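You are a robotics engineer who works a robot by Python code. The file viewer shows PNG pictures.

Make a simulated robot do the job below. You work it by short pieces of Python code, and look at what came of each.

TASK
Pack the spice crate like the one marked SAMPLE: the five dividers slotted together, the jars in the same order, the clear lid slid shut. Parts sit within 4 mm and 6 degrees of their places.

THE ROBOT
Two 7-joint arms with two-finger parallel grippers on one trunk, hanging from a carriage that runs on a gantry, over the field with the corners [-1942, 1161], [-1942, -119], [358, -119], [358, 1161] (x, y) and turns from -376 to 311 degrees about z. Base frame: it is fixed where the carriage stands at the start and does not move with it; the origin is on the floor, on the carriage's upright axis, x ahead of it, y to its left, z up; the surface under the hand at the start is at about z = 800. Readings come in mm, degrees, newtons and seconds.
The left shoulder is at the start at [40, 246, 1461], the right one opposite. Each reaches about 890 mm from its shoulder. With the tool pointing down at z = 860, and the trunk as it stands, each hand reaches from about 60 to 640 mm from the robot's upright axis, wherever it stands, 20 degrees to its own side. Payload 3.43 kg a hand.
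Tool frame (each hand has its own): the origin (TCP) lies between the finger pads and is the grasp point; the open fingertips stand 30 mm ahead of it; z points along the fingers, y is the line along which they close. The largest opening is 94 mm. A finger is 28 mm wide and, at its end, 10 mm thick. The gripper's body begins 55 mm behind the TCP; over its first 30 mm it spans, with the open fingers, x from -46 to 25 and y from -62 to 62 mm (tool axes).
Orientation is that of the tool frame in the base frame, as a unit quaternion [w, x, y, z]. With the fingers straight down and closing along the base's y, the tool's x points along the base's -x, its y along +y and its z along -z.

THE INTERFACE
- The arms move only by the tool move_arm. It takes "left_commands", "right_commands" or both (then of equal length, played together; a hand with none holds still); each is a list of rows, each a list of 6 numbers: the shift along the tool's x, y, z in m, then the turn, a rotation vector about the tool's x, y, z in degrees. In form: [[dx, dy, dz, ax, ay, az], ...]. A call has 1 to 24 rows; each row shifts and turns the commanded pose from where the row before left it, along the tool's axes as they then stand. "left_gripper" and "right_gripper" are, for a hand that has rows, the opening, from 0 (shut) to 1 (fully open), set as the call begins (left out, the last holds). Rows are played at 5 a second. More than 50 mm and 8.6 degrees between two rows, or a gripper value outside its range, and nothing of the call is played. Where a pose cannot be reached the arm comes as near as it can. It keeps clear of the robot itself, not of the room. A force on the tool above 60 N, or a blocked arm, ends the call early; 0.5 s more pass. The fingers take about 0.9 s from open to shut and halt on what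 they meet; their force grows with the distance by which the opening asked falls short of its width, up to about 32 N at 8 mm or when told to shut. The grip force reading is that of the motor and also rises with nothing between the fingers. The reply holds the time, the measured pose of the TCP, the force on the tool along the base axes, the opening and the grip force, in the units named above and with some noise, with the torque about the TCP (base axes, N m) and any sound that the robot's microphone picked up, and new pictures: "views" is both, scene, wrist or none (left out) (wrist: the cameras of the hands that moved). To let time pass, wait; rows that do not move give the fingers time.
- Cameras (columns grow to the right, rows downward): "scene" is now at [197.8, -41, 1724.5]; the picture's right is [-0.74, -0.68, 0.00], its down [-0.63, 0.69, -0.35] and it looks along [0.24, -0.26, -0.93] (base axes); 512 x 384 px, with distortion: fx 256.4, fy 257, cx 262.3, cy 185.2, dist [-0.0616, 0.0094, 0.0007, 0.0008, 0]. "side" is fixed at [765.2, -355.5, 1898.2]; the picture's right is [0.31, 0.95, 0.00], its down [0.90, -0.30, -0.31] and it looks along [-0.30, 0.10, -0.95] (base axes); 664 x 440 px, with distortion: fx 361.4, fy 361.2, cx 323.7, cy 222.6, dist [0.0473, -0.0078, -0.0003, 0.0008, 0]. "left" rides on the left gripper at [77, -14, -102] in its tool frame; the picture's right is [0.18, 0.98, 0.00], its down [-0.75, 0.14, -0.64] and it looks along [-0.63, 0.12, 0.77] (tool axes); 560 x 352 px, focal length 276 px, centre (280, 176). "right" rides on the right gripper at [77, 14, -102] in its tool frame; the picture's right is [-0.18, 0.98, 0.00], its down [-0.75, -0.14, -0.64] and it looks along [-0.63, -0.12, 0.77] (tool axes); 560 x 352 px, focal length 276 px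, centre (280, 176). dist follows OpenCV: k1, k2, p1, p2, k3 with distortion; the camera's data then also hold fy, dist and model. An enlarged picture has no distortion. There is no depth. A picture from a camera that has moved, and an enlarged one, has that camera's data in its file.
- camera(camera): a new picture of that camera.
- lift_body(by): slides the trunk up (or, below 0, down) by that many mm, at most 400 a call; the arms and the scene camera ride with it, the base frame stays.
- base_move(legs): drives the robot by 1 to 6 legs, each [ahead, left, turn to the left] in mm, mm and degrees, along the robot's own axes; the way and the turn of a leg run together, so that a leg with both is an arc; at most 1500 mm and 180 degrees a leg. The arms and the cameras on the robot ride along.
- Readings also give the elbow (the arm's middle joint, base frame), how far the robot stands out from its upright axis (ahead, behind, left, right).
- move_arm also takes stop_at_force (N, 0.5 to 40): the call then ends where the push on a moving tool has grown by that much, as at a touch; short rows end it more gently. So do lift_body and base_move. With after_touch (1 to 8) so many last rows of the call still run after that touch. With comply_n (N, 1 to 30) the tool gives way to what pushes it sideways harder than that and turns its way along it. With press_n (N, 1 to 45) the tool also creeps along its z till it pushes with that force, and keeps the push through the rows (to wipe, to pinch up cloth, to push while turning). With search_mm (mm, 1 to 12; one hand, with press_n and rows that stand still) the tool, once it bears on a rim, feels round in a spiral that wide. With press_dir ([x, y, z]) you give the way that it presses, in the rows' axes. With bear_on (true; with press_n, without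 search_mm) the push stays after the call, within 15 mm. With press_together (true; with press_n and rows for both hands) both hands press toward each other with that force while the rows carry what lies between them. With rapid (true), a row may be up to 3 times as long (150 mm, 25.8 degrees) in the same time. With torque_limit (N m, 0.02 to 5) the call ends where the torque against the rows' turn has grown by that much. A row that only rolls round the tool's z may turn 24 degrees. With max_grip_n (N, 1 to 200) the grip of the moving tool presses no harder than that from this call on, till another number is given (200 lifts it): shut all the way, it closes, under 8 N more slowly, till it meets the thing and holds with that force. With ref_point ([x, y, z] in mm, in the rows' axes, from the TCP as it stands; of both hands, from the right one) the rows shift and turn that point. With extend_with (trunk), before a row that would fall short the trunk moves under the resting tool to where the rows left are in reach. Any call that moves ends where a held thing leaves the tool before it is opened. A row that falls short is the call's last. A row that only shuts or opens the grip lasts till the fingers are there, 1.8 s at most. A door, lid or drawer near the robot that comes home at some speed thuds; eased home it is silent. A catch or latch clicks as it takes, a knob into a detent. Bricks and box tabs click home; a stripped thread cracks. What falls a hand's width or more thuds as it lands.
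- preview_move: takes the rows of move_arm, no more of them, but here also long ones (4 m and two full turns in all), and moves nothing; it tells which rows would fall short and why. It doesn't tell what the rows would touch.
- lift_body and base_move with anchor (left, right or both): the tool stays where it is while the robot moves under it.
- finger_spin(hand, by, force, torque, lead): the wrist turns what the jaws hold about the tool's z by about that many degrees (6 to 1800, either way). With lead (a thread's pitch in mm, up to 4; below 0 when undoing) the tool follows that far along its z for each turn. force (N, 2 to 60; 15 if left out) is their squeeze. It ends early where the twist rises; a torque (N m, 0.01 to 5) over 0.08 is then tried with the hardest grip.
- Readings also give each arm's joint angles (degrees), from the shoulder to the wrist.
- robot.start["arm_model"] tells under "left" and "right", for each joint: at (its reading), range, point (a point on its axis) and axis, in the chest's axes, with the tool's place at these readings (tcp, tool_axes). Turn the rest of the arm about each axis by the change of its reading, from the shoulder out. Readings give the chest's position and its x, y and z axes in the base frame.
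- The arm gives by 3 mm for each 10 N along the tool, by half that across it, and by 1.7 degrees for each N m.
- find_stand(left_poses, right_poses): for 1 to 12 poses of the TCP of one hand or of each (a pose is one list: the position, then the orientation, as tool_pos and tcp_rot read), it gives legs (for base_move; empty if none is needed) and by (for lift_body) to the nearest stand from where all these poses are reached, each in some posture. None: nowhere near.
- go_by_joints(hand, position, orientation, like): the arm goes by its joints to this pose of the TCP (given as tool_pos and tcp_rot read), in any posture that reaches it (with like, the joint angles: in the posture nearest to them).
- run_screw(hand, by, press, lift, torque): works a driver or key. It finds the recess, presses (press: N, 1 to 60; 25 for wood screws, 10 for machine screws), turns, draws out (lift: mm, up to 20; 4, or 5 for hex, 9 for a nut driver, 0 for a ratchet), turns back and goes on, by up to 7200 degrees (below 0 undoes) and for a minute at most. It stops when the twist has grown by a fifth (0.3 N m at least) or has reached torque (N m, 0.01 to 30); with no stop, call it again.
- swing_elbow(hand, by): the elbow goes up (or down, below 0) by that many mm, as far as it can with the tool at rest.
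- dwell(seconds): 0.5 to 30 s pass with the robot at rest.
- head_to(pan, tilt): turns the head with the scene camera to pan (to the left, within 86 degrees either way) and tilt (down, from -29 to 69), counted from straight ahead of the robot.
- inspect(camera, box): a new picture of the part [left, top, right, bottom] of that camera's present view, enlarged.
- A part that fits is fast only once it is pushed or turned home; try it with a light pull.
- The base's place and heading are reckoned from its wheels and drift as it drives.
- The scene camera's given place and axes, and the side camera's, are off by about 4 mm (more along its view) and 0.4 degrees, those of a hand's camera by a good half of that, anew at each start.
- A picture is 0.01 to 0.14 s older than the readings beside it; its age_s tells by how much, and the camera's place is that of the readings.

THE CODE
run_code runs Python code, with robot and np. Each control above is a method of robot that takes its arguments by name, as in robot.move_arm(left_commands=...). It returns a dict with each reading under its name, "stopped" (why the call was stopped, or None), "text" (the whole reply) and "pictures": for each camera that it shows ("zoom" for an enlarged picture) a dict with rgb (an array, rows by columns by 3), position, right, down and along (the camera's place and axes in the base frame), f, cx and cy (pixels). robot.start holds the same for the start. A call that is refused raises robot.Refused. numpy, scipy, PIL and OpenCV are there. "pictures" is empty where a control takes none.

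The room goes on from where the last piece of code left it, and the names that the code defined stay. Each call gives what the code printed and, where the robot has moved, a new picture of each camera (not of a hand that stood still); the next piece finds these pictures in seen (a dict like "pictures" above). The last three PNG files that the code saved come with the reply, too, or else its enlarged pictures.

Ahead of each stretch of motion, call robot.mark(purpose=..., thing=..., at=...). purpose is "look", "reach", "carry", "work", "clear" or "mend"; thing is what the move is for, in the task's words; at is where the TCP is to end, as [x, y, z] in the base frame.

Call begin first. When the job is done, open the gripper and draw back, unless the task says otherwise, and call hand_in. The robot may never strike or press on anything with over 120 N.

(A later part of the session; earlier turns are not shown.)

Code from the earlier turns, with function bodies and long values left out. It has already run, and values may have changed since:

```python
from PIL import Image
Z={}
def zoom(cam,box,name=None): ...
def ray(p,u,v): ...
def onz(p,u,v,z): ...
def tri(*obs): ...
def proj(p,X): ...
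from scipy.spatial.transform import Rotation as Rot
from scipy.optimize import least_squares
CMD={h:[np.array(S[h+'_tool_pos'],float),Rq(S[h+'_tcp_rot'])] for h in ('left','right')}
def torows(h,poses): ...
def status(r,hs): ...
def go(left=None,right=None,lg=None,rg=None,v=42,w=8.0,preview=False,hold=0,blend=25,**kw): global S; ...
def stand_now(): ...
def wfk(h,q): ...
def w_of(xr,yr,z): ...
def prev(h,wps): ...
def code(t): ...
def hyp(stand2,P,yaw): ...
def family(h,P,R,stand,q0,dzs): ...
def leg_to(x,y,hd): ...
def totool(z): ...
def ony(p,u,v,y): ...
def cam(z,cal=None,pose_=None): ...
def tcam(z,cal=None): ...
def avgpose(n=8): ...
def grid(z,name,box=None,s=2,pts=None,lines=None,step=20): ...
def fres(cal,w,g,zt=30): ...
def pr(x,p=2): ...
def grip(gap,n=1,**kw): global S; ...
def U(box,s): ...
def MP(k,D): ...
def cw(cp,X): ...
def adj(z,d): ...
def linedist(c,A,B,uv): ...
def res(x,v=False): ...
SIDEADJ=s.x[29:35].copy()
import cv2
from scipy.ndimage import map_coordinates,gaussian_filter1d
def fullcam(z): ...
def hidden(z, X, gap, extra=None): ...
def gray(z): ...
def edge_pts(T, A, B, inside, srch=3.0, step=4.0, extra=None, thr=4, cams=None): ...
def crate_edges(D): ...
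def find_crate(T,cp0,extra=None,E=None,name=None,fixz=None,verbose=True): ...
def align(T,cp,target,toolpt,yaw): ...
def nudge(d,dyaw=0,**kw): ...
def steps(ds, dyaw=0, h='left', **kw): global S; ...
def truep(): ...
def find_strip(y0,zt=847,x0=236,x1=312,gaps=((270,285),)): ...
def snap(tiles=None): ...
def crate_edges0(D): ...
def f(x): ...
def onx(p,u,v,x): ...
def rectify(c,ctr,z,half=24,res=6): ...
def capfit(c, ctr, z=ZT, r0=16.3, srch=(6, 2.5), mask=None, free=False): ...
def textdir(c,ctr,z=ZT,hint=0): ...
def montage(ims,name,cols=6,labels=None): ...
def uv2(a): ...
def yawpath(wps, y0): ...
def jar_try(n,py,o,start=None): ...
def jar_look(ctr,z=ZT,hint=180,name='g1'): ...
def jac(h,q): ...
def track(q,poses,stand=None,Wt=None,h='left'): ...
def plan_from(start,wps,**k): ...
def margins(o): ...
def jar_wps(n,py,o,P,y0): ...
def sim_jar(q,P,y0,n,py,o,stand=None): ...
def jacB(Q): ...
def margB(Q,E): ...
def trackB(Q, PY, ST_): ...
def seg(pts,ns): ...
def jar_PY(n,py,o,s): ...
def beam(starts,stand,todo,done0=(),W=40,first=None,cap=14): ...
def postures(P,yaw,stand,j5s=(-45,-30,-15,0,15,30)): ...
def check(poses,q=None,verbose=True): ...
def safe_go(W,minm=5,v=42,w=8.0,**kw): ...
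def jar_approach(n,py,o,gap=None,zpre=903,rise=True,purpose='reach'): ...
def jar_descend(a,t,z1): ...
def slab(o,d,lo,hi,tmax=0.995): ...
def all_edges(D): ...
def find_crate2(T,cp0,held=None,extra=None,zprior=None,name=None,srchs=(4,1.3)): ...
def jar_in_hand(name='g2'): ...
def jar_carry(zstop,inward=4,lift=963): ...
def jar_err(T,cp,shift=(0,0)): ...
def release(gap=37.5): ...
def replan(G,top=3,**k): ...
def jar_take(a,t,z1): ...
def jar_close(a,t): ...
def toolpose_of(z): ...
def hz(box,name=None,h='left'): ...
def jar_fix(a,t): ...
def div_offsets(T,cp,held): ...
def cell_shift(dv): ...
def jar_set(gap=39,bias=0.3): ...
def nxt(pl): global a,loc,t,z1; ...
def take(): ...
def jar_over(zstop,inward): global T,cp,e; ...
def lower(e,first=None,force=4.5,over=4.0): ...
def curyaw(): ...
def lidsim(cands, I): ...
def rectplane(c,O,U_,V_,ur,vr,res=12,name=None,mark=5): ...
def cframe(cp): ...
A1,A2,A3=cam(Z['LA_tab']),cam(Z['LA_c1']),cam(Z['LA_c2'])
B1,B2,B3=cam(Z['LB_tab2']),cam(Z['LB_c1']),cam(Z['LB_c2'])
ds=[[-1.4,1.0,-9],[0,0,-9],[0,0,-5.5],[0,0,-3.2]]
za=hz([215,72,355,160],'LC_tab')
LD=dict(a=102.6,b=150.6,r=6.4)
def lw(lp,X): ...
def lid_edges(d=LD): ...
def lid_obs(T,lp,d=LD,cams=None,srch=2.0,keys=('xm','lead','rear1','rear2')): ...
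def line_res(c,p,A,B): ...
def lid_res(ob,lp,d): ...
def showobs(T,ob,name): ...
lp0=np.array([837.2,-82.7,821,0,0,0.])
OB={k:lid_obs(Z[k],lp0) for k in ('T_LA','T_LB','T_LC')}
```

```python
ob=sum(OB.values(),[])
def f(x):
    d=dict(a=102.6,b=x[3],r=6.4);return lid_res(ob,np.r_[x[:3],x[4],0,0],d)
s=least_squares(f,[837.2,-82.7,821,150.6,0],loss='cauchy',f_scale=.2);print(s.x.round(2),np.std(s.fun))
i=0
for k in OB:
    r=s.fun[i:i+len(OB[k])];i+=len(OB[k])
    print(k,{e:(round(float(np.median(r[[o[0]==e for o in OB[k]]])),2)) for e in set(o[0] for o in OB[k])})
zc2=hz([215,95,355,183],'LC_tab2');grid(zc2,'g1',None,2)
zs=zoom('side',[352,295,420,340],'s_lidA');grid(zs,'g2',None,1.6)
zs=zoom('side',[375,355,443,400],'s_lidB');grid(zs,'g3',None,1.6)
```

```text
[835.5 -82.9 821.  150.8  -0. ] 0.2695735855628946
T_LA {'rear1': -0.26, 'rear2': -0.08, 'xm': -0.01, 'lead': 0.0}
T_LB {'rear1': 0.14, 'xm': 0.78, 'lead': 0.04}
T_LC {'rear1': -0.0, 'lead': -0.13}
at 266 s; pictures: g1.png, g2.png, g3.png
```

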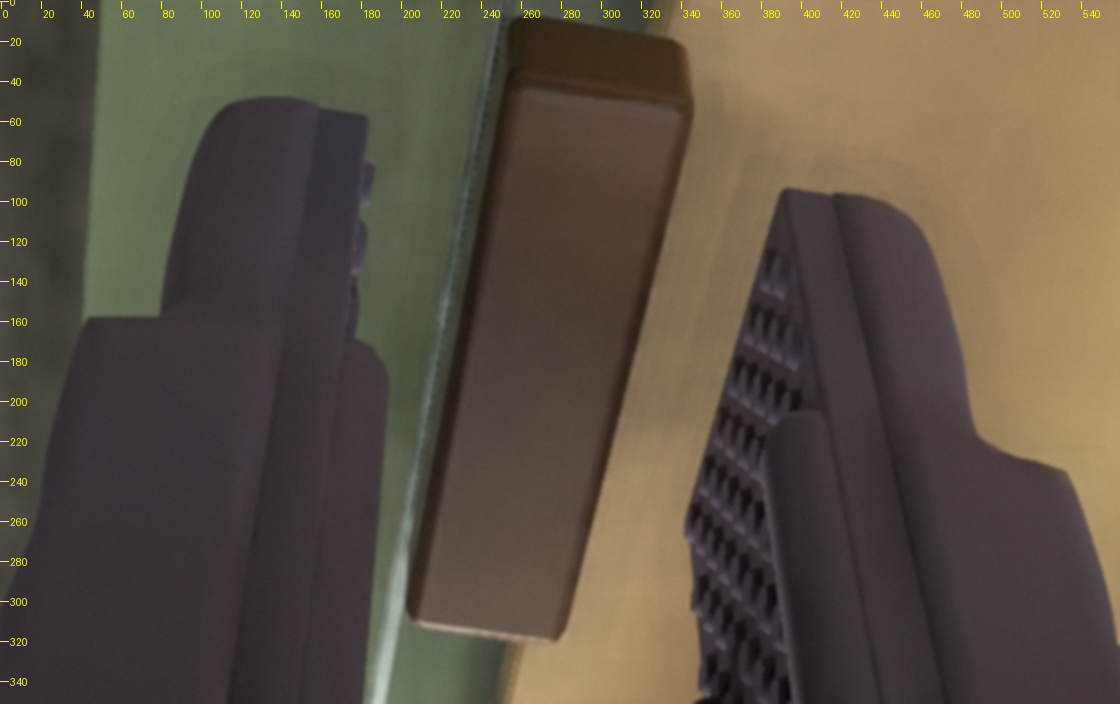

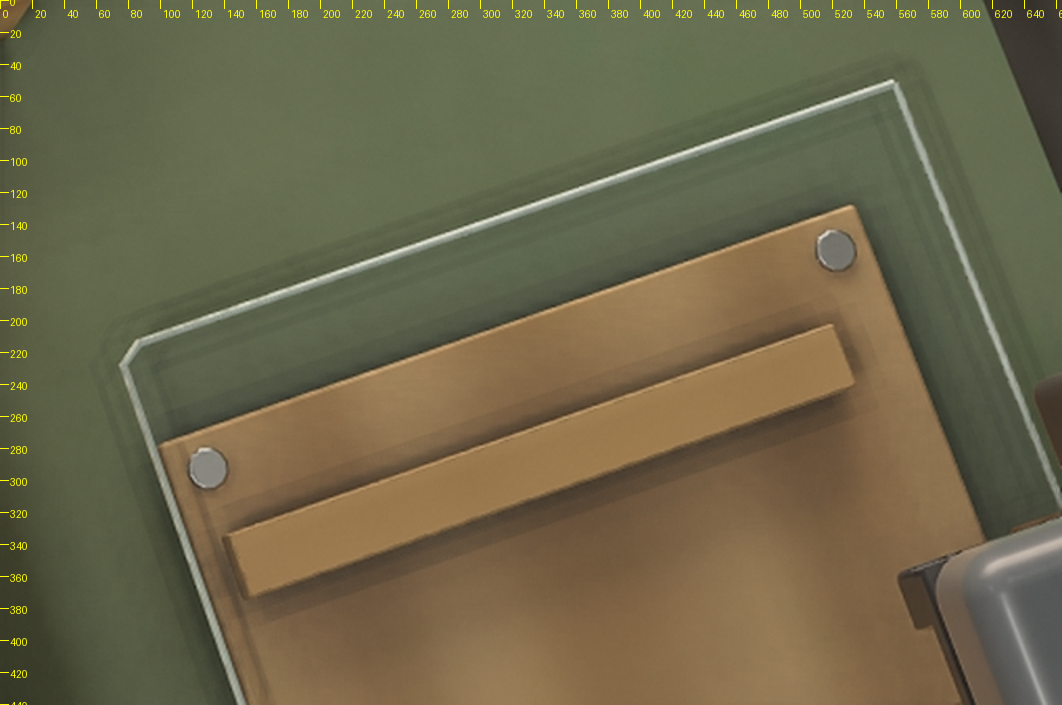

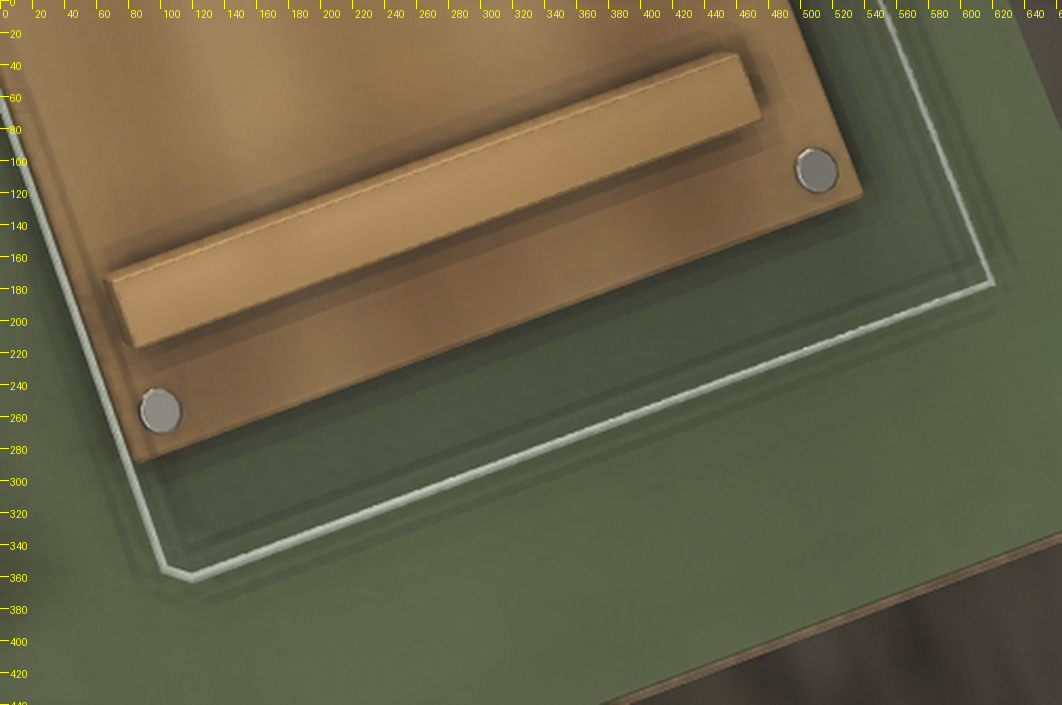

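```python
steps([[0,0,-1.7],[0,0,0],[0,0,0]],left_gripper=0.0,max_grip_n=200)
T=snap();Z['T_LD']=T;print(T[0]['pose'][0])
lpS=np.array([837.2,-82.9,821,0,0,0.]);LD['b']=150.8
ob=lid_obs(T,lpS,keys=('lead','rear1'));showobs(T,ob,'g1')
s=least_squares(lambda x:lid_res(ob,np.r_[837.2,x[0],x[1],x[2],0,0],LD),[-82.9,821,0],loss='cauchy',f_scale=.2);print(s.x.round(2),np.std(s.fun),len(ob))
zc2=hz([215,95,355,183],'LD_tab');grid(zc2,'g2',None,2)
```

```text
t 266.5 stopped: None
  left P [838.7 -83.8 854.3] yaw 0.00 err [ 2.8 -0.8  2.7] [0. 0. 0.] F [-0.6, -0.4, 4.4] T [-0.05, -0.07, -0.01] gap 11.3 grip 32.0 q [6, 19, 28, 44, -25, -55, -105]
[839.1 -84.4 853.8]
[-84.6 821.3  -0.4] 0.04050204019484639 37
at 267 s; pictures: scene, left, side, g1.png, g2.png
```

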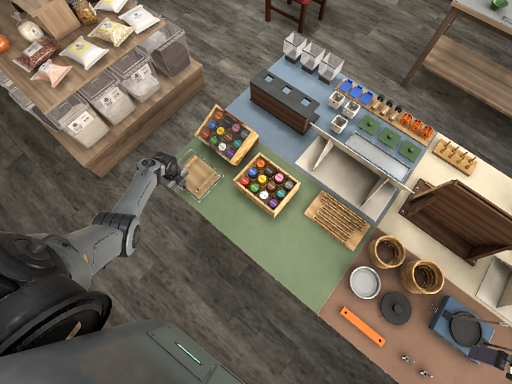

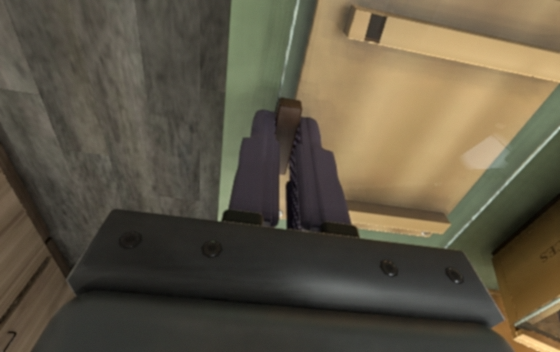

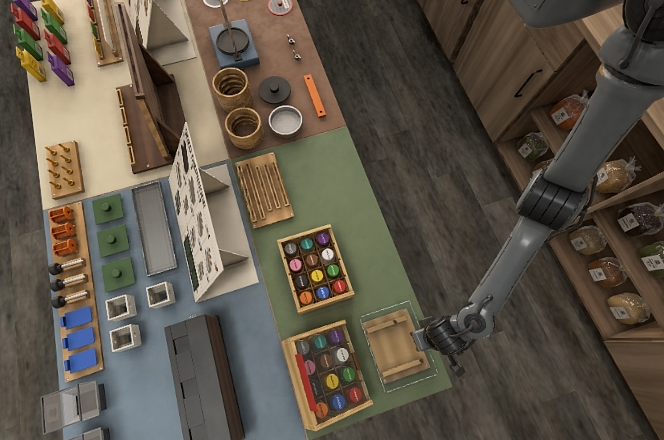

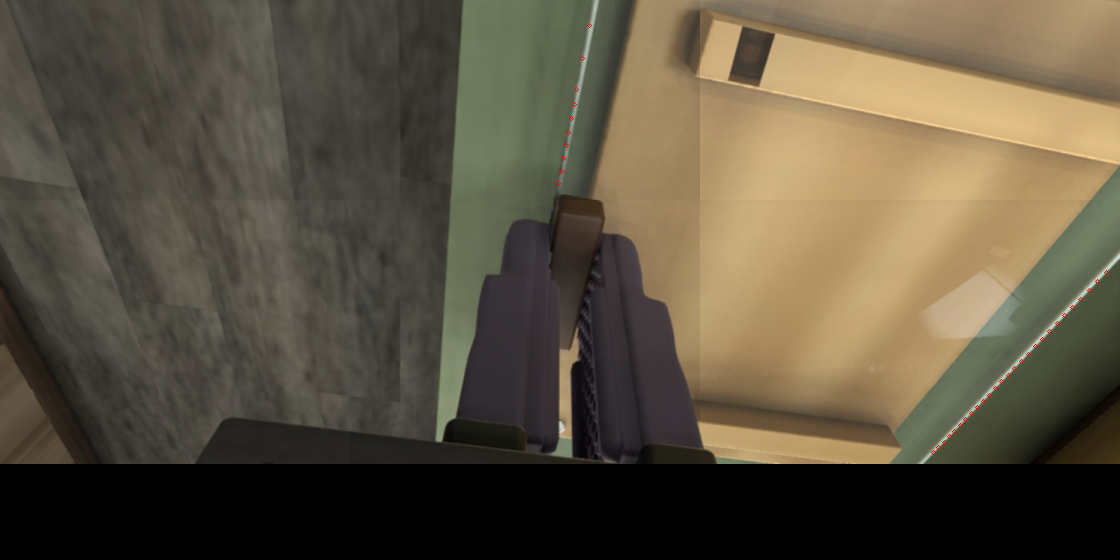

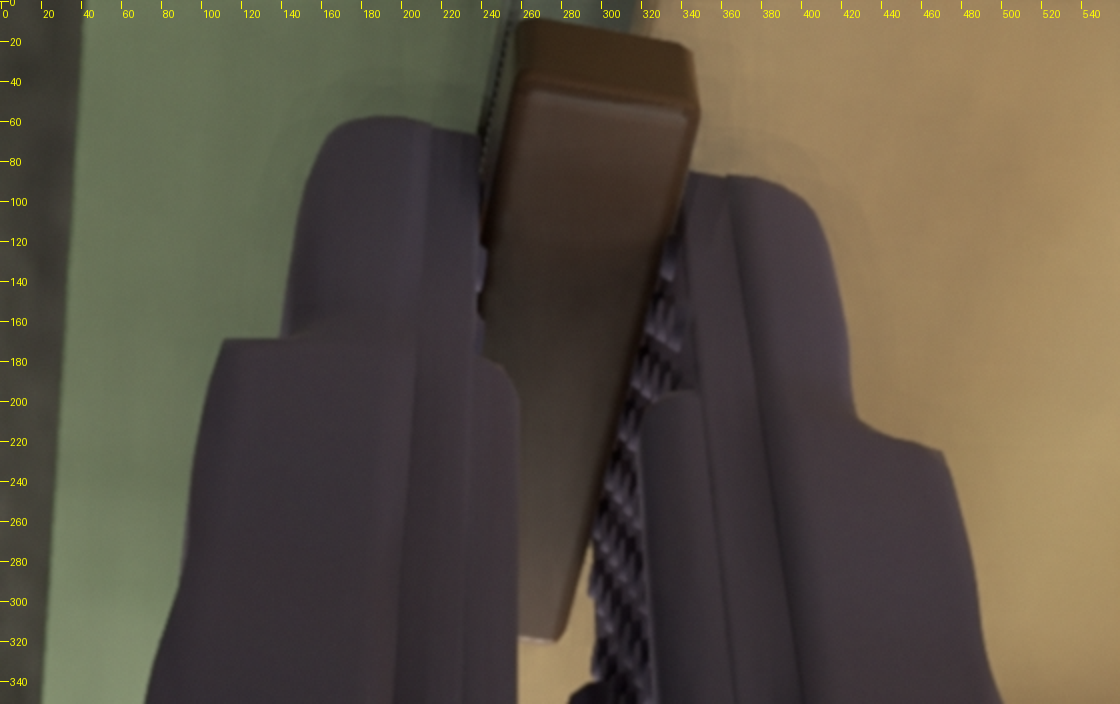

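```python
def lid_in_tool(T,x0,keys=('lead','rear1'),name=None,srch=3.):
    # lid frame = level frame under the tool; unknown: y of tab, sag (deg, nose down), yaw, roll ; z of tab fixed
    P,R=T[0]['pose'];Rl=R@np.diag([1,-1,-1.])
    def lp_(x):
        Rw=Rl@Rot.from_euler('xyz',[x[1],x[3],x[2]],degrees=True).as_matrix();rv=Rot.from_matrix(Rw).as_rotvec(degrees=True)
        return np.r_[P+Rl@np.array([LH[0],x[0],LH[2]]),rv[2],rv[0],rv[1]]
    x=np.array(x0,float)
    for sr in (srch,1.5):
        ob=lid_obs(T,lp_(x),keys=keys,srch=sr)
        s=least_squares(lambda x:np.r_[lid_res(ob,lp_(x),LD),.2*x[3]],x,loss='cauchy',f_scale=.2);x=s.x
    if name: showobs(T,ob,name)
    print('lid in hand: y %.2f sag %.2f yaw %.2f roll %.2f'%tuple(x),'n',len(ob),'rms %.2f'%np.std(s.fun),' world',lp_(x).round(2))
    return x,lp_(x)
LH=np.array([0.2,0,-32.6])
xD,lpD=lid_in_tool(Z['T_LD'],[0,0,0,0])
xC,lpC=lid_in_tool(Z['T_LC'],[0,0,0,0])
robot.mark(purpose='carry',thing='clear lid',at=[565,-68,902])
steps([[0,0,4],[0,0,7],[0,0,7]])
T=snap();Z['T_LE']=T
xE,lpE=lid_in_tool(T,xD+[0,1,0,0],name='g1',srch=6)
zc2=hz([215,95,355,183],'LE_tab');grid(zc2,'g2',None,2)
```

```text
lid in hand: y -0.37 sag -0.00 yaw -0.18 roll 0.04 n 39 rms 0.02  world [839.5 -84.8 821.1  -0.2  -0.   -0.2]
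lid in hand: y 0.03 sag -0.16 yaw 0.18 roll 0.29 n 39 rms 0.02  world [837.4 -82.7 821.2  -0.2  -0.    0.1]
t 268.3 stopped: None
  left P [836.3 -83.5 869.5] yaw -0.00 err [ 0.4 -0.5 -0.1] [ 0.23 -0.11  0.  ] F [0.6, -0.2, -1.2] T [0.07, 0.01, 0.02] gap 11.2 grip 31.9 q [4, 17, 31, 50, -26, -60, -105]
lid in hand: y -0.32 sag -0.00 yaw -0.14 roll 0.08 n 39 rms 0.01  world [836.6 -83.8 836.7  -0.1   0.2  -0.1]
at 268 s; pictures: scene, left, side, g1.png, g2.png
```

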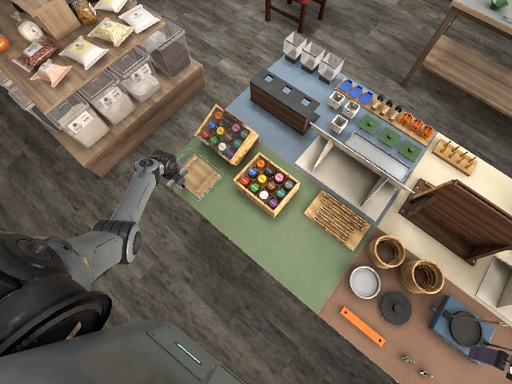

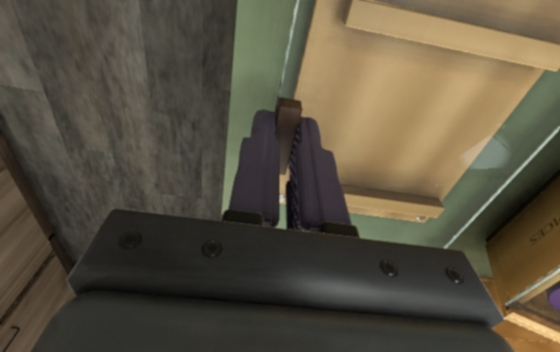

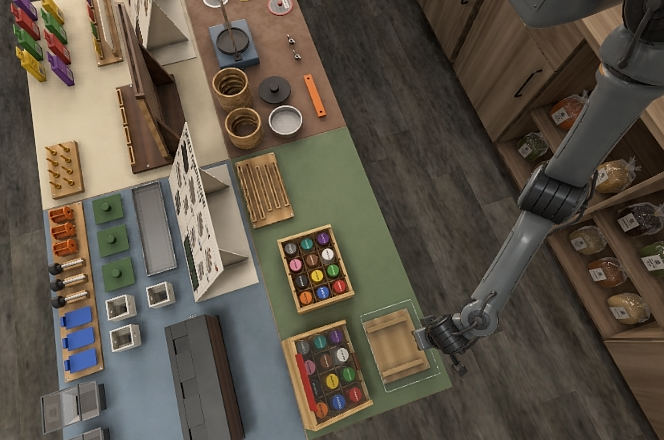

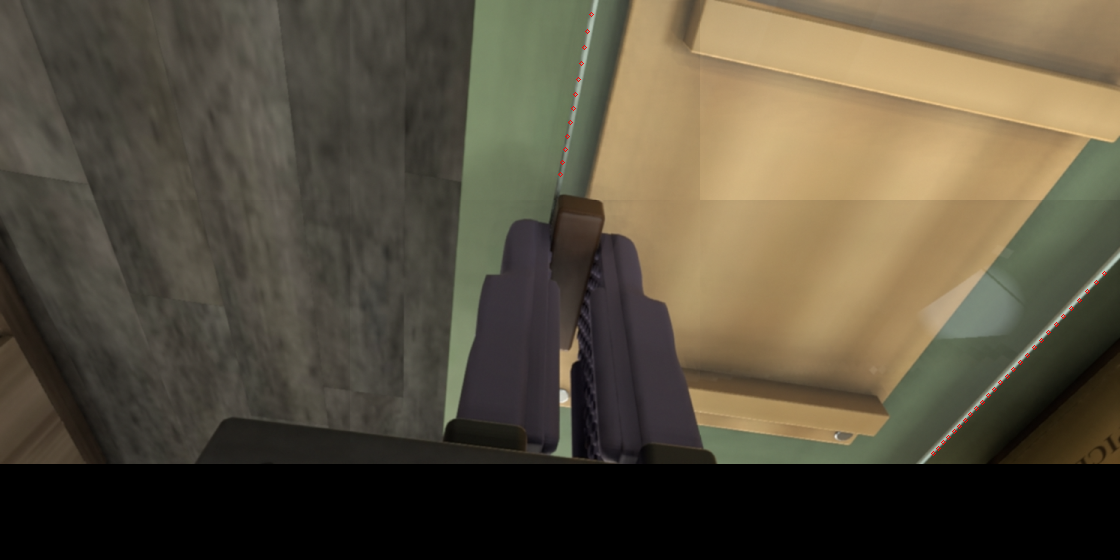

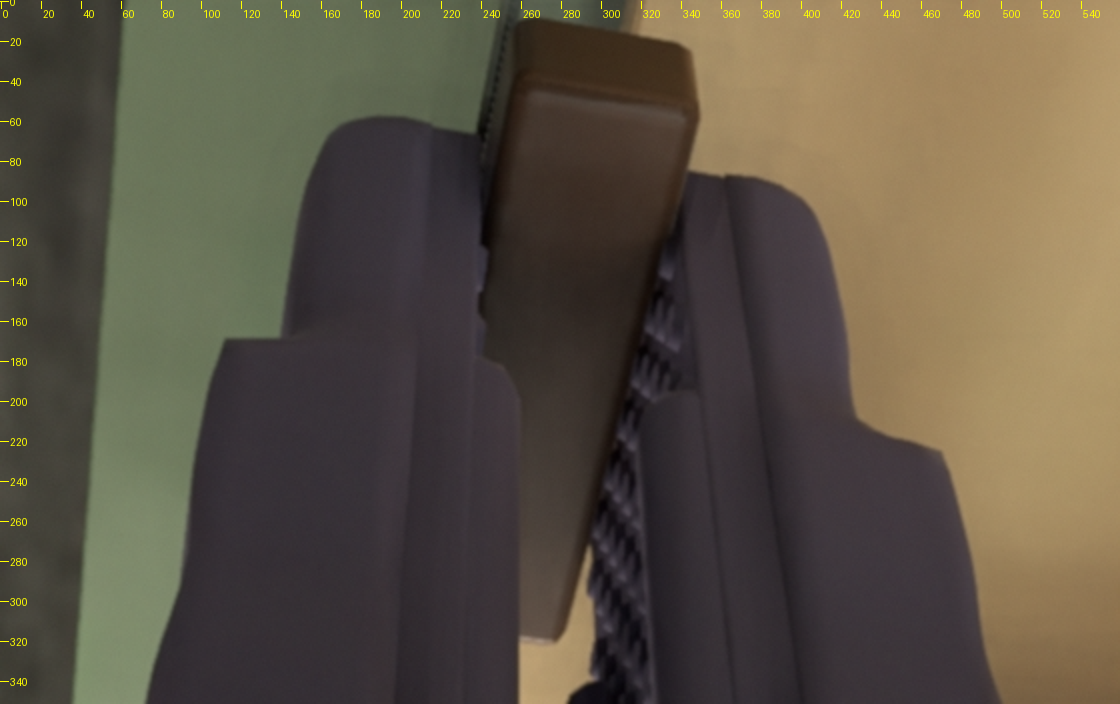

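```python
robot.mark(purpose='carry',thing='clear lid',at=[564.5,-69,903])
r=safe_go([([812,-62,902],-0.1,18),([610,-64,903],-0.15,25),([564.5,-69,903],-0.15)],v=34)
T=snap();Z['T_LF']=T
xF,lpF=lid_in_tool(T,xE,name='g1')
```

```text
margins {'j1': 48, 'j4': 38, 'j5': 52, 'j6': 37, 'j7': 69, 'el': 19} end q [-18, 3, 2, 90, -10, -71, -86]
t 270.7 stopped: None
  left P [567.  -67.7 901.3] yaw -0.57 err [ 2.5  1.3 -1.7] [ 0.    0.11 -0.42] F [-0.2, 0.3, -1.4] T [0.1, 0.03, 0.0] gap 11.2 grip 31.3 q [-18, 3, 2, 89, -10, -71, -87]
  rows 10 took 2.4
lid in hand: y -0.38 sag 0.09 yaw -0.01 roll -0.02 n 39 rms 0.01  world [566.9 -68.6 869.5  -0.4   0.1   0. ]
at 271 s; pictures: scene, left, side, g1.png
```

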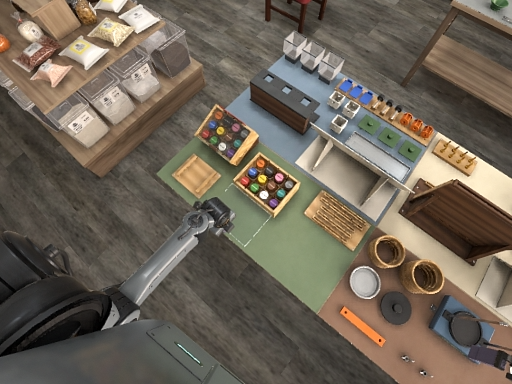

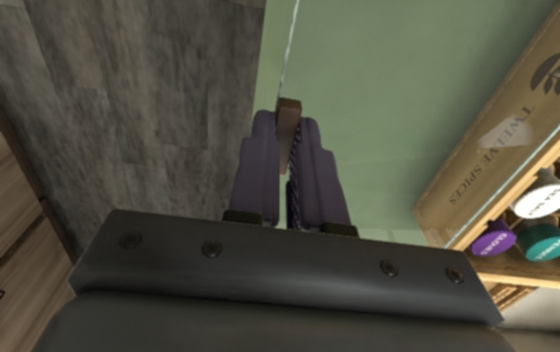

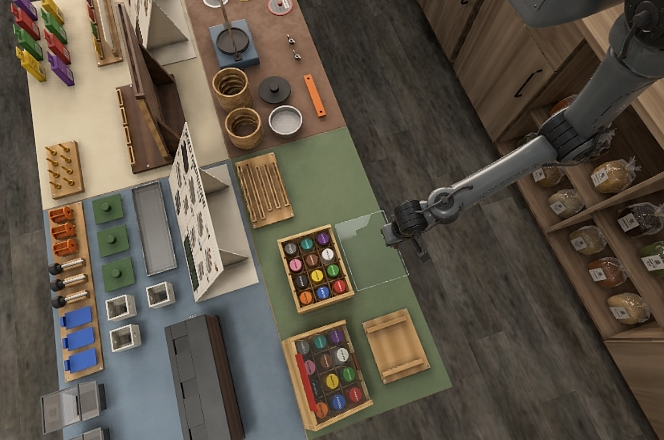

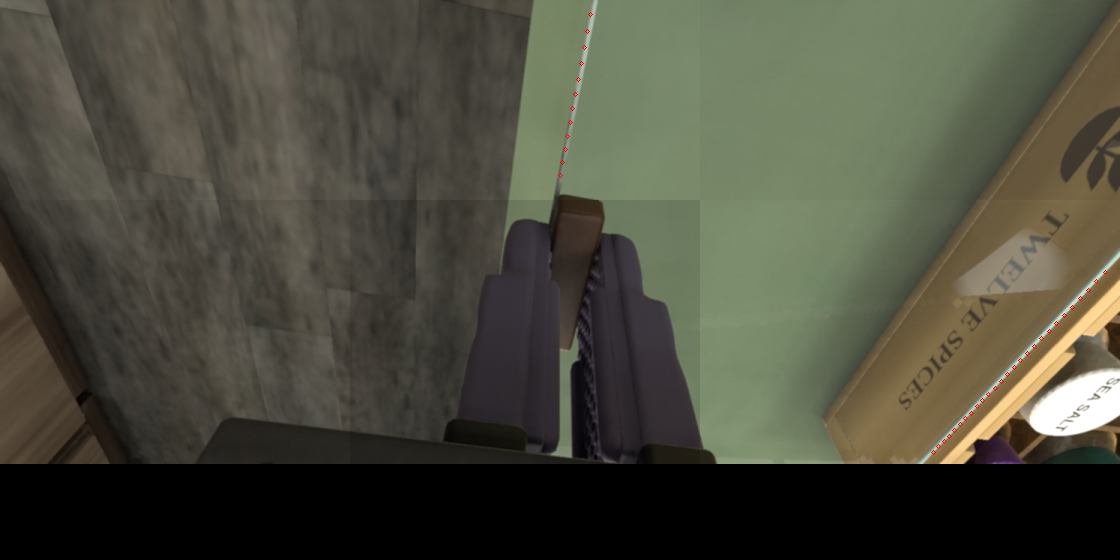

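```python
sd=robot.camera(camera='side')['pictures']['side'];sda=adj(sd,SIDEADJ)
for P in [(462,-225,872),(668,-225,872)]: print(proj(sda,np.array(P,float)))
zA=zoom('side',[312,212,354,240],'sF_A');zB=zoom('side',[334,278,376,306],'sF_B')
zC=zoom('side',[315,205,420,300],'sF_C')
EX,EY,EZ=np.eye(3)
rectplane(adj(zA,SIDEADJ),np.array([0,0,870.]),EX,EY,(440,490),(-250,-205),16,'g1')
rectplane(adj(zB,SIDEADJ),np.array([0,0,870.]),EX,EY,(640,690),(-250,-205),16,'g2')
grid(zC,'g3',None,1.6)
```

```text
[331.6 225.2]
[355.2 291.3]
at 271 s; pictures: g1.png, g2.png, g3.png
```

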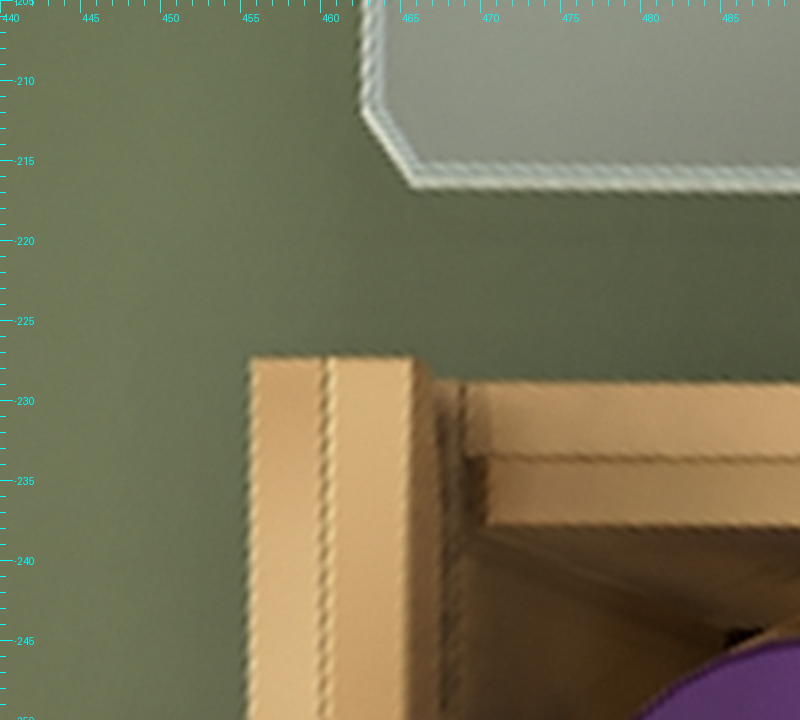

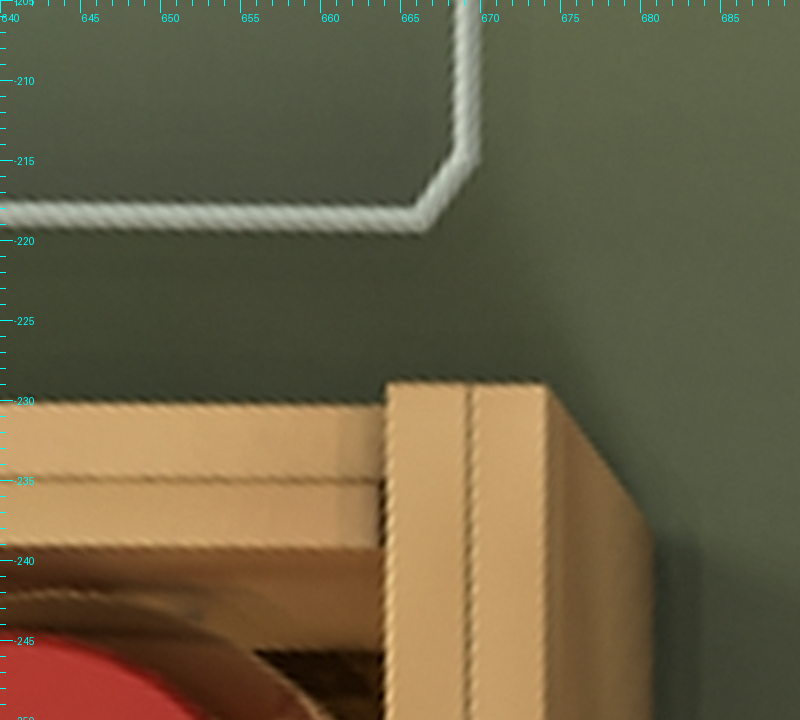

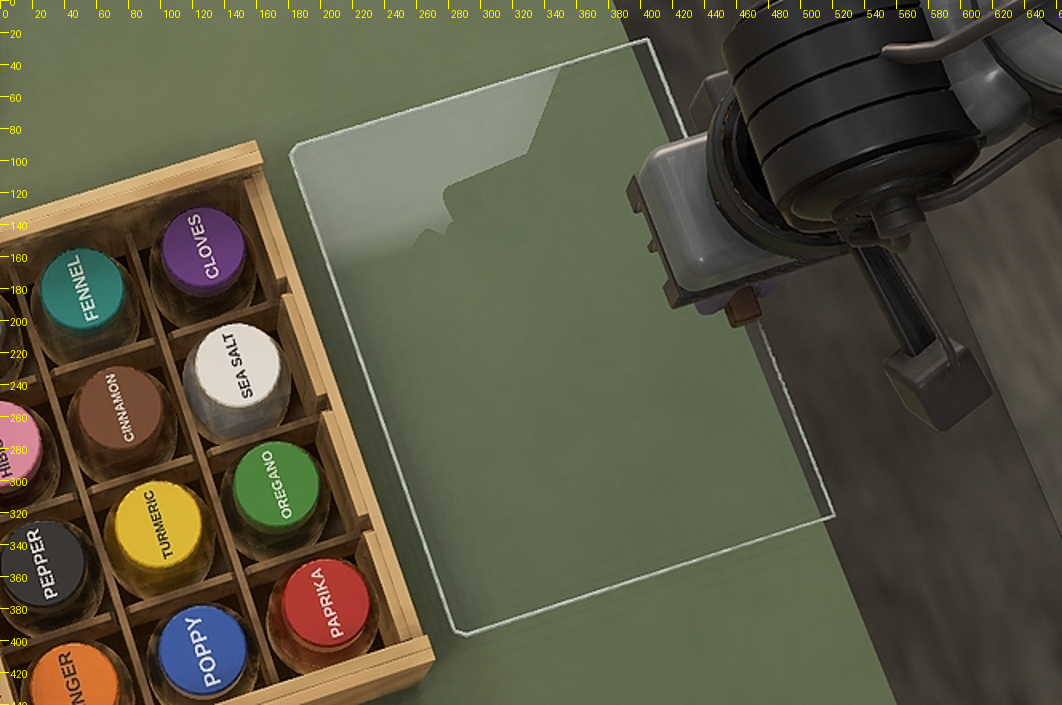

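```python
h1=hz([420,195,520,258],'hF_1');h2=hz([470,120,560,177],'hF_2');h3=hz([395,190,475,240],'hF_3')
cA=zoom('scene',[258,200,290,224],'cF_A');cB=zoom('scene',[216,170,248,194],'cF_B')
grid(h1,'g1',None,2);grid(cA,'g2',None,2);grid(cB,'g3',None,2)
```

```text
at 271 s; pictures: g1.png, g2.png, g3.png
```

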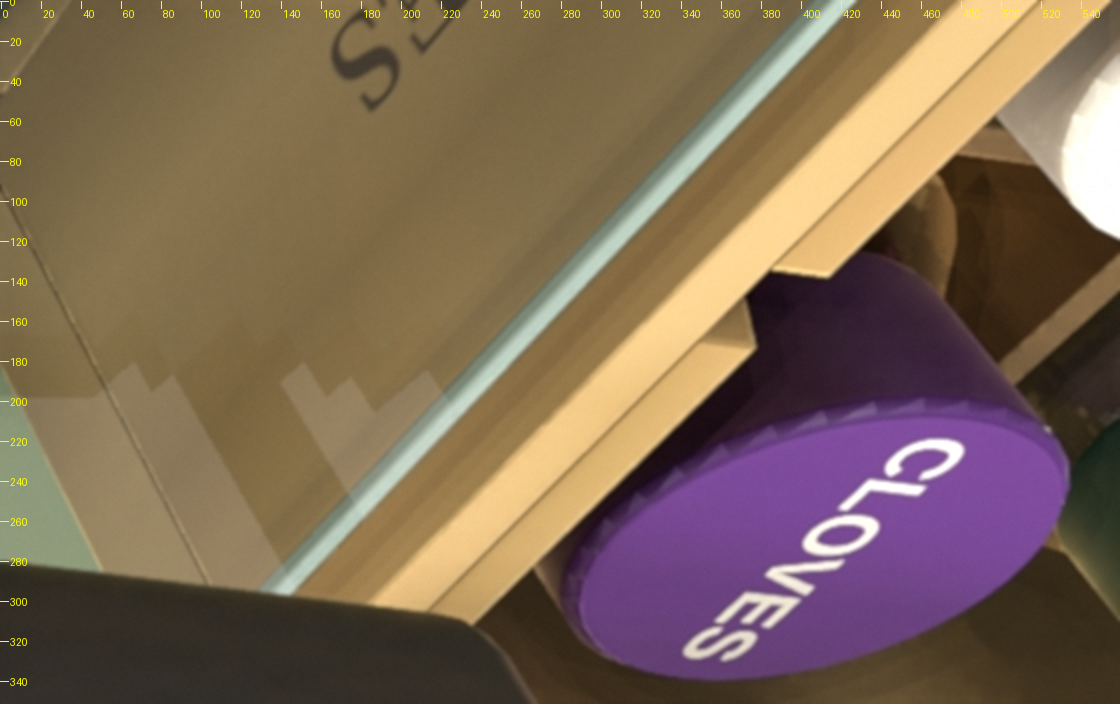

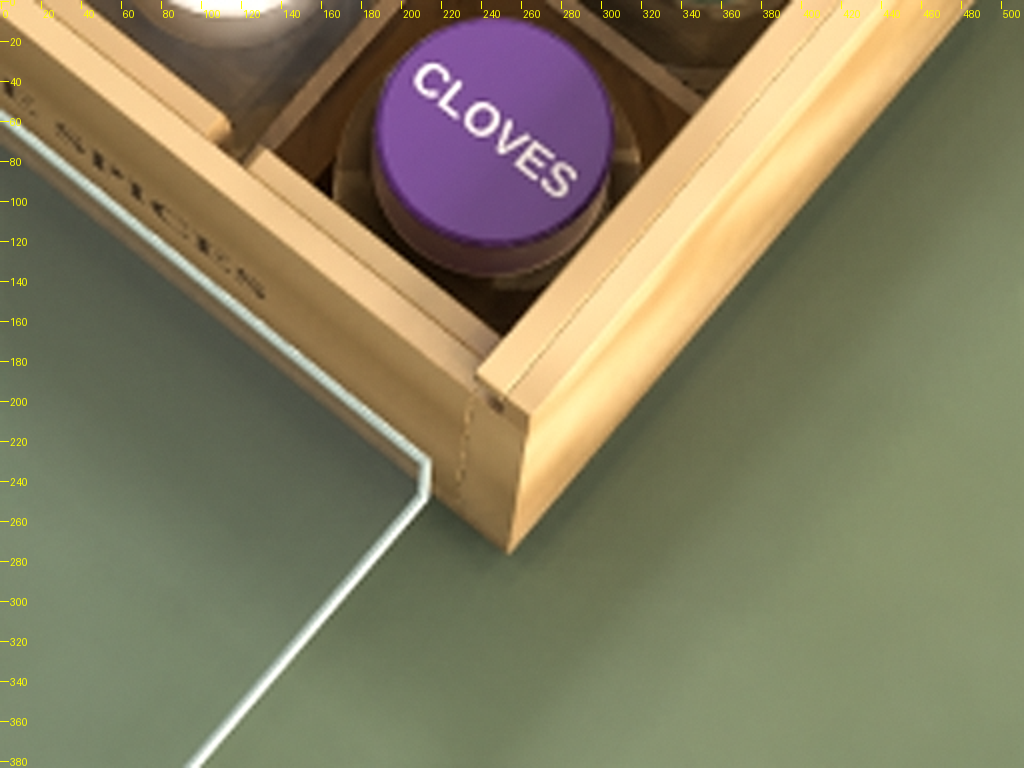

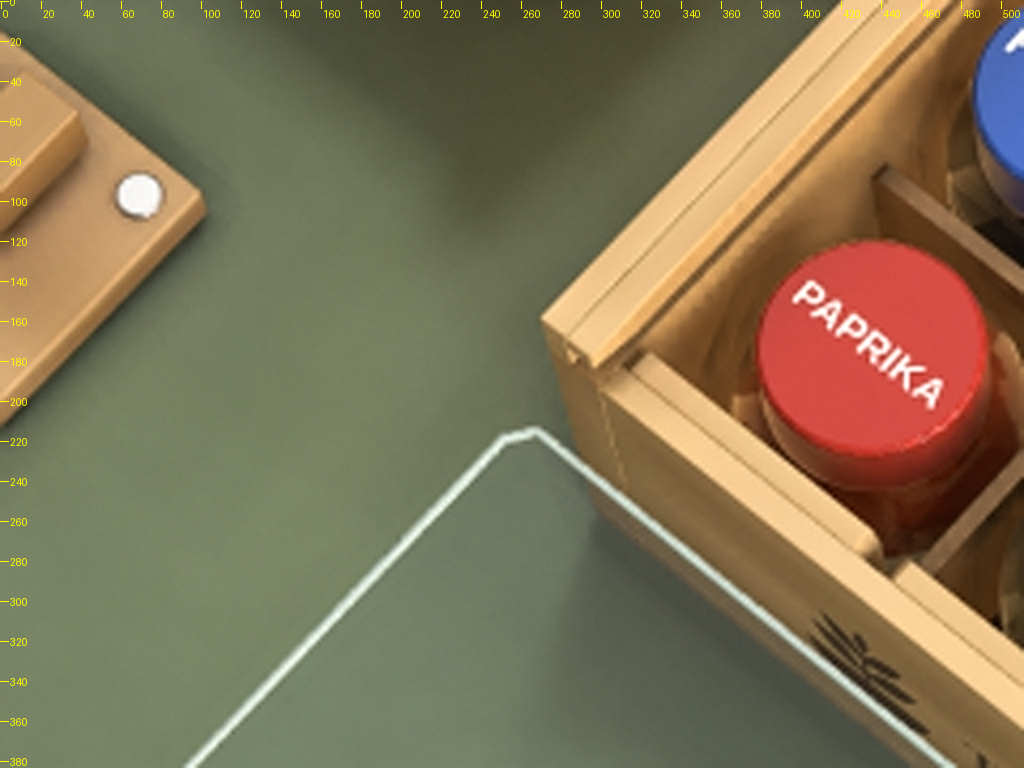

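```python
def yprof(c,x,z0,yr,hw=3,res=20):
    im,us,vs=rectplane(c,np.array([0,0,z0]),EX,EY,(x-hw,x+hw),yr,res)
    return vs,im.astype(float).mean(1)
def edges(vs,p,thr=6):
    g=gaussian_filter1d(p,2,axis=0,order=1)*20;m=np.linalg.norm(g,axis=1)/1.73
    return [(round(float(vs[j]),2),int(g[j].mean())) for j in range(2,len(m)-2) if m[j]>thr and m[j]>=m[j-1] and m[j]>m[j+1]]
def nose(cams,z0=866.,yr=(-242,-208)):
    from PIL import ImageDraw
    ims=[]
    for nm,c,x in cams:
        vs,p=yprof(c,x,z0,yr);k=(-222-c['position'][1])/(c['position'][2]-z0-3)
        print(nm,x,'k %.3f'%k,edges(vs,p,14))
        ims.append(np.repeat(p[:,None,:],120,1).astype(np.uint8))
    montage(ims,'g1',8,[c[0] for c in cams])
sM=zoom('side',[318,228,372,264],'sF_M')
sa=lambda k:adj(Z[k],SIDEADJ)
nose([('hand',cam(Z['hF_1']),480),('hand',cam(Z['hF_1']),505),('hand',cam(Z['hF_2']),555),('side',sa('sF_A'),480),('side',sa('sF_M'),555),('side',sa('sF_B'),650),('scene',Z['cF_A'],480),('scene',Z['cF_B'],650)])
```

```text
hand 480 k -1.258 [(-220.13, 16), (-221.28, 40), (-222.78, -85), (-229.03, 37), (-233.88, -65), (-234.33, 30), (-237.88, 25), (-238.48, -157)]
hand 505 k -1.258 [(-208.58, 18), (-217.38, 13), (-220.08, -15), (-220.43, 47), (-221.38, 90), (-222.93, -200), (-226.08, 19), (-229.23, 97), (-233.98, -152), (-234.43, 99), (-238.03, 22), (-238.63, -313), (-241.78, 25)]
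hand 555 k -1.258 []
side 480 k 0.125 [(-214.83, 72), (-215.68, 43), (-216.38, -184), (-217.03, 16), (-228.48, 128), (-233.03, -83), (-233.58, 48), (-237.38, -131)]
side 555 k 0.125 [(-215.43, -18), (-216.03, 187), (-217.53, -200), (-218.13, 21), (-228.53, -22), (-229.13, 218), (-229.73, -18), (-233.63, -111), (-234.18, 70), (-238.03, -139)]
side 650 k 0.125 [(-216.68, -18), (-217.28, 213), (-218.13, -65), (-218.78, -163), (-229.23, -18), (-229.78, 226), (-234.28, -90), (-234.83, 68), (-238.13, 14), (-238.68, -156), (-239.73, -19), (-240.13, -16), (-240.93, -17), (-241.73, 29)]
scene 480 k -0.229 [(-212.73, 23), (-214.08, -19), (-214.88, 158), (-216.33, -169), (-217.08, 28), (-227.23, 101), (-231.63, -101), (-232.28, 62), (-235.23, 18), (-236.08, -231), (-236.88, 24), (-238.38, 23)]
scene 650 k -0.229 [(-215.78, 181), (-217.08, -171), (-217.93, 21), (-227.13, 153), (-231.58, -77), (-232.33, 59), (-235.23, 20), (-236.08, -192), (-236.93, 17)]
at 271 s; pictures: g1.png
```

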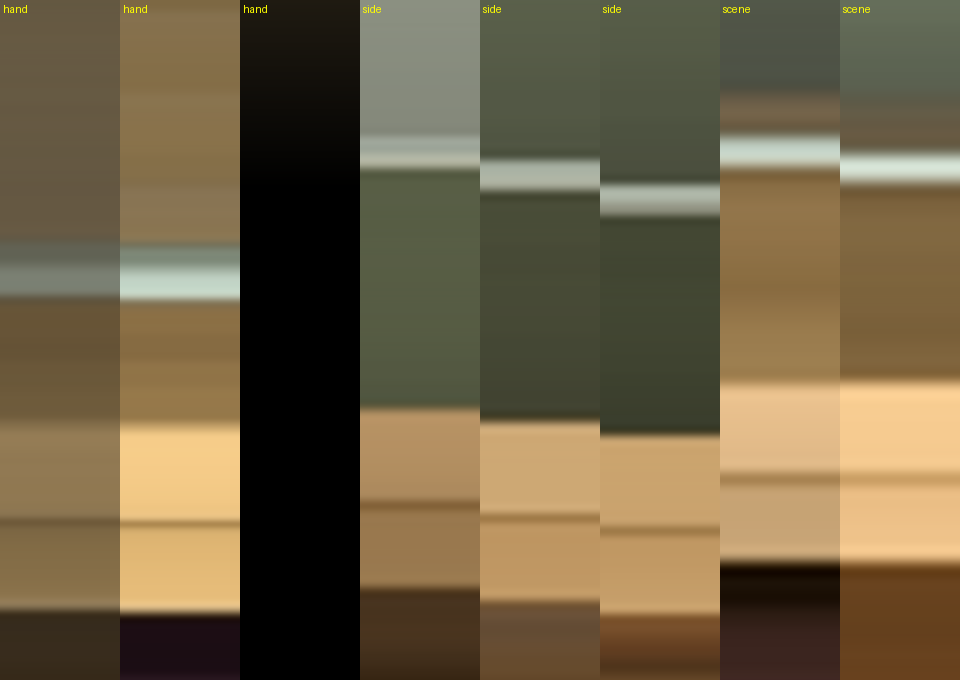

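```python
def zprof(c,O,U_,ur,vr,res=20):
    im,us,vs=rectplane(c,O,U_,EZ,ur,vr,res);return vs,im.astype(float).mean(1),im
ims=[]
for nm,c,O,U_,ur in [('LB_c1',cam(Z['LB_c1']),np.array([734.2,0,0]),EY,(-112,-92)),('LB_c2',cam(Z['LB_c2']),np.array([733.6,0,0]),EY,(-222,-202)),('LA_c2',cam(Z['LA_c2']),np.array([733.2,0,0]),EY,(-222,-202)),('LB_lead',cam(Z['LB_c2']),np.array([0,-233.7,0]),EX,(750,770)),('F',cam(Z['hF_1']),np.array([0,-217.8,0]),EX,(490,510))]:
    z0=821 if nm!='F' else 870
    vs,p,im=zprof(c,O,U_,ur,(z0-8,z0+4));print(nm,edges(vs,p,5));ims.append(im)
montage(ims,'g2',3,['c1','c2','Ac2','lead','F'])
h4=hz([490,140,560,184],'hF_4')
nose([('hand',cam(Z['hF_4']),535),('side',sa('sF_M'),535),('hand',cam(Z['hF_1']),502),('side',sa('sF_M'),502),('scene',Z['cF_A'],502),('side',sa('sF_B'),630),('scene',Z['cF_B'],630),('side',sa('sF_B'),658),('scene',Z['cF_B'],658)])
```

```text
LB_c1 [(821.48, -15), (820.98, 132), (820.53, -58), (819.68, -101), (818.58, 75)]
LB_c2 [(821.78, 5), (821.33, -15), (820.83, 169), (820.38, -11), (819.58, -157), (818.48, 57)]
LA_c2 [(824.18, -6), (821.33, 124), (820.58, -33), (818.93, -83), (818.03, 19), (814.83, 6), (813.78, -7)]
LB_lead [(822.18, 6), (821.33, -6), (820.88, 206), (820.28, 6), (819.58, -117), (818.68, -28), (818.23, 4), (816.23, 5)]
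F [(873.63, -12), (872.58, -23), (871.53, 11), (870.13, 208), (868.93, -109), (868.13, -45), (867.43, -9), (866.38, -5), (865.68, -5)]
hand 535 k -1.258 []
side 535 k 0.125 [(-215.18, -19), (-215.78, 163), (-216.48, 22), (-217.23, -205), (-217.83, 19), (-228.38, -22), (-228.98, 214), (-229.63, -17), (-233.48, -100), (-234.03, 64), (-237.88, -148)]
hand 502 k -1.258 [(-208.58, 19), (-217.23, 13), (-220.08, -15), (-220.43, 44), (-221.38, 81), (-222.93, -190), (-226.08, 19), (-229.18, 102), (-233.98, -149), (-234.43, 92), (-237.98, 22), (-238.63, -310), (-241.78, 31)]
side 502 k 0.125 [(-215.28, 92), (-216.08, 31), (-216.83, -192), (-217.43, 21), (-228.13, -16), (-228.78, 182), (-233.28, -93), (-233.83, 60), (-237.03, 17), (-237.68, -183), (-238.58, -17), (-240.73, 16)]
scene 502 k -0.229 [(-212.68, 24), (-214.08, -15), (-215.03, 148), (-216.43, -179), (-217.23, 24), (-217.88, 14), (-218.53, -27), (-219.53, -22), (-220.43, 32), (-227.23, 128), (-231.63, -90), (-232.33, 67), (-235.23, 21), (-236.08, -250), (-236.93, 21)]
side 630 k 0.125 [(-217.03, 111), (-218.48, -88), (-229.08, -17), (-229.63, 227), (-234.13, -90), (-234.68, 69), (-237.98, 15), (-238.58, -188), (-239.43, -18)]
scene 630 k -0.229 [(-212.83, 14), (-213.33, 19), (-215.68, 177), (-216.93, -179), (-217.83, 22), (-227.13, 154), (-231.58, -80), (-232.33, 60), (-235.28, 25), (-236.08, -271), (-236.88, 87), (-237.63, -20), (-241.73, 27)]
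side 658 k 0.125 [(-216.78, -16), (-217.38, 209), (-218.23, -74), (-218.88, -155), (-229.33, -17), (-229.88, 204), (-234.33, -81), (-234.88, 70), (-238.78, -130)]
scene 658 k -0.229 [(-214.93, -16), (-215.83, 173), (-217.03, -173), (-217.98, 16), (-226.28, -16), (-227.13, 127), (-228.03, -16), (-231.58, -70), (-232.33, 65), (-235.23, 14), (-236.08, -128), (-236.93, 19)]
at 271 s; pictures: g2.png, g1.png
```

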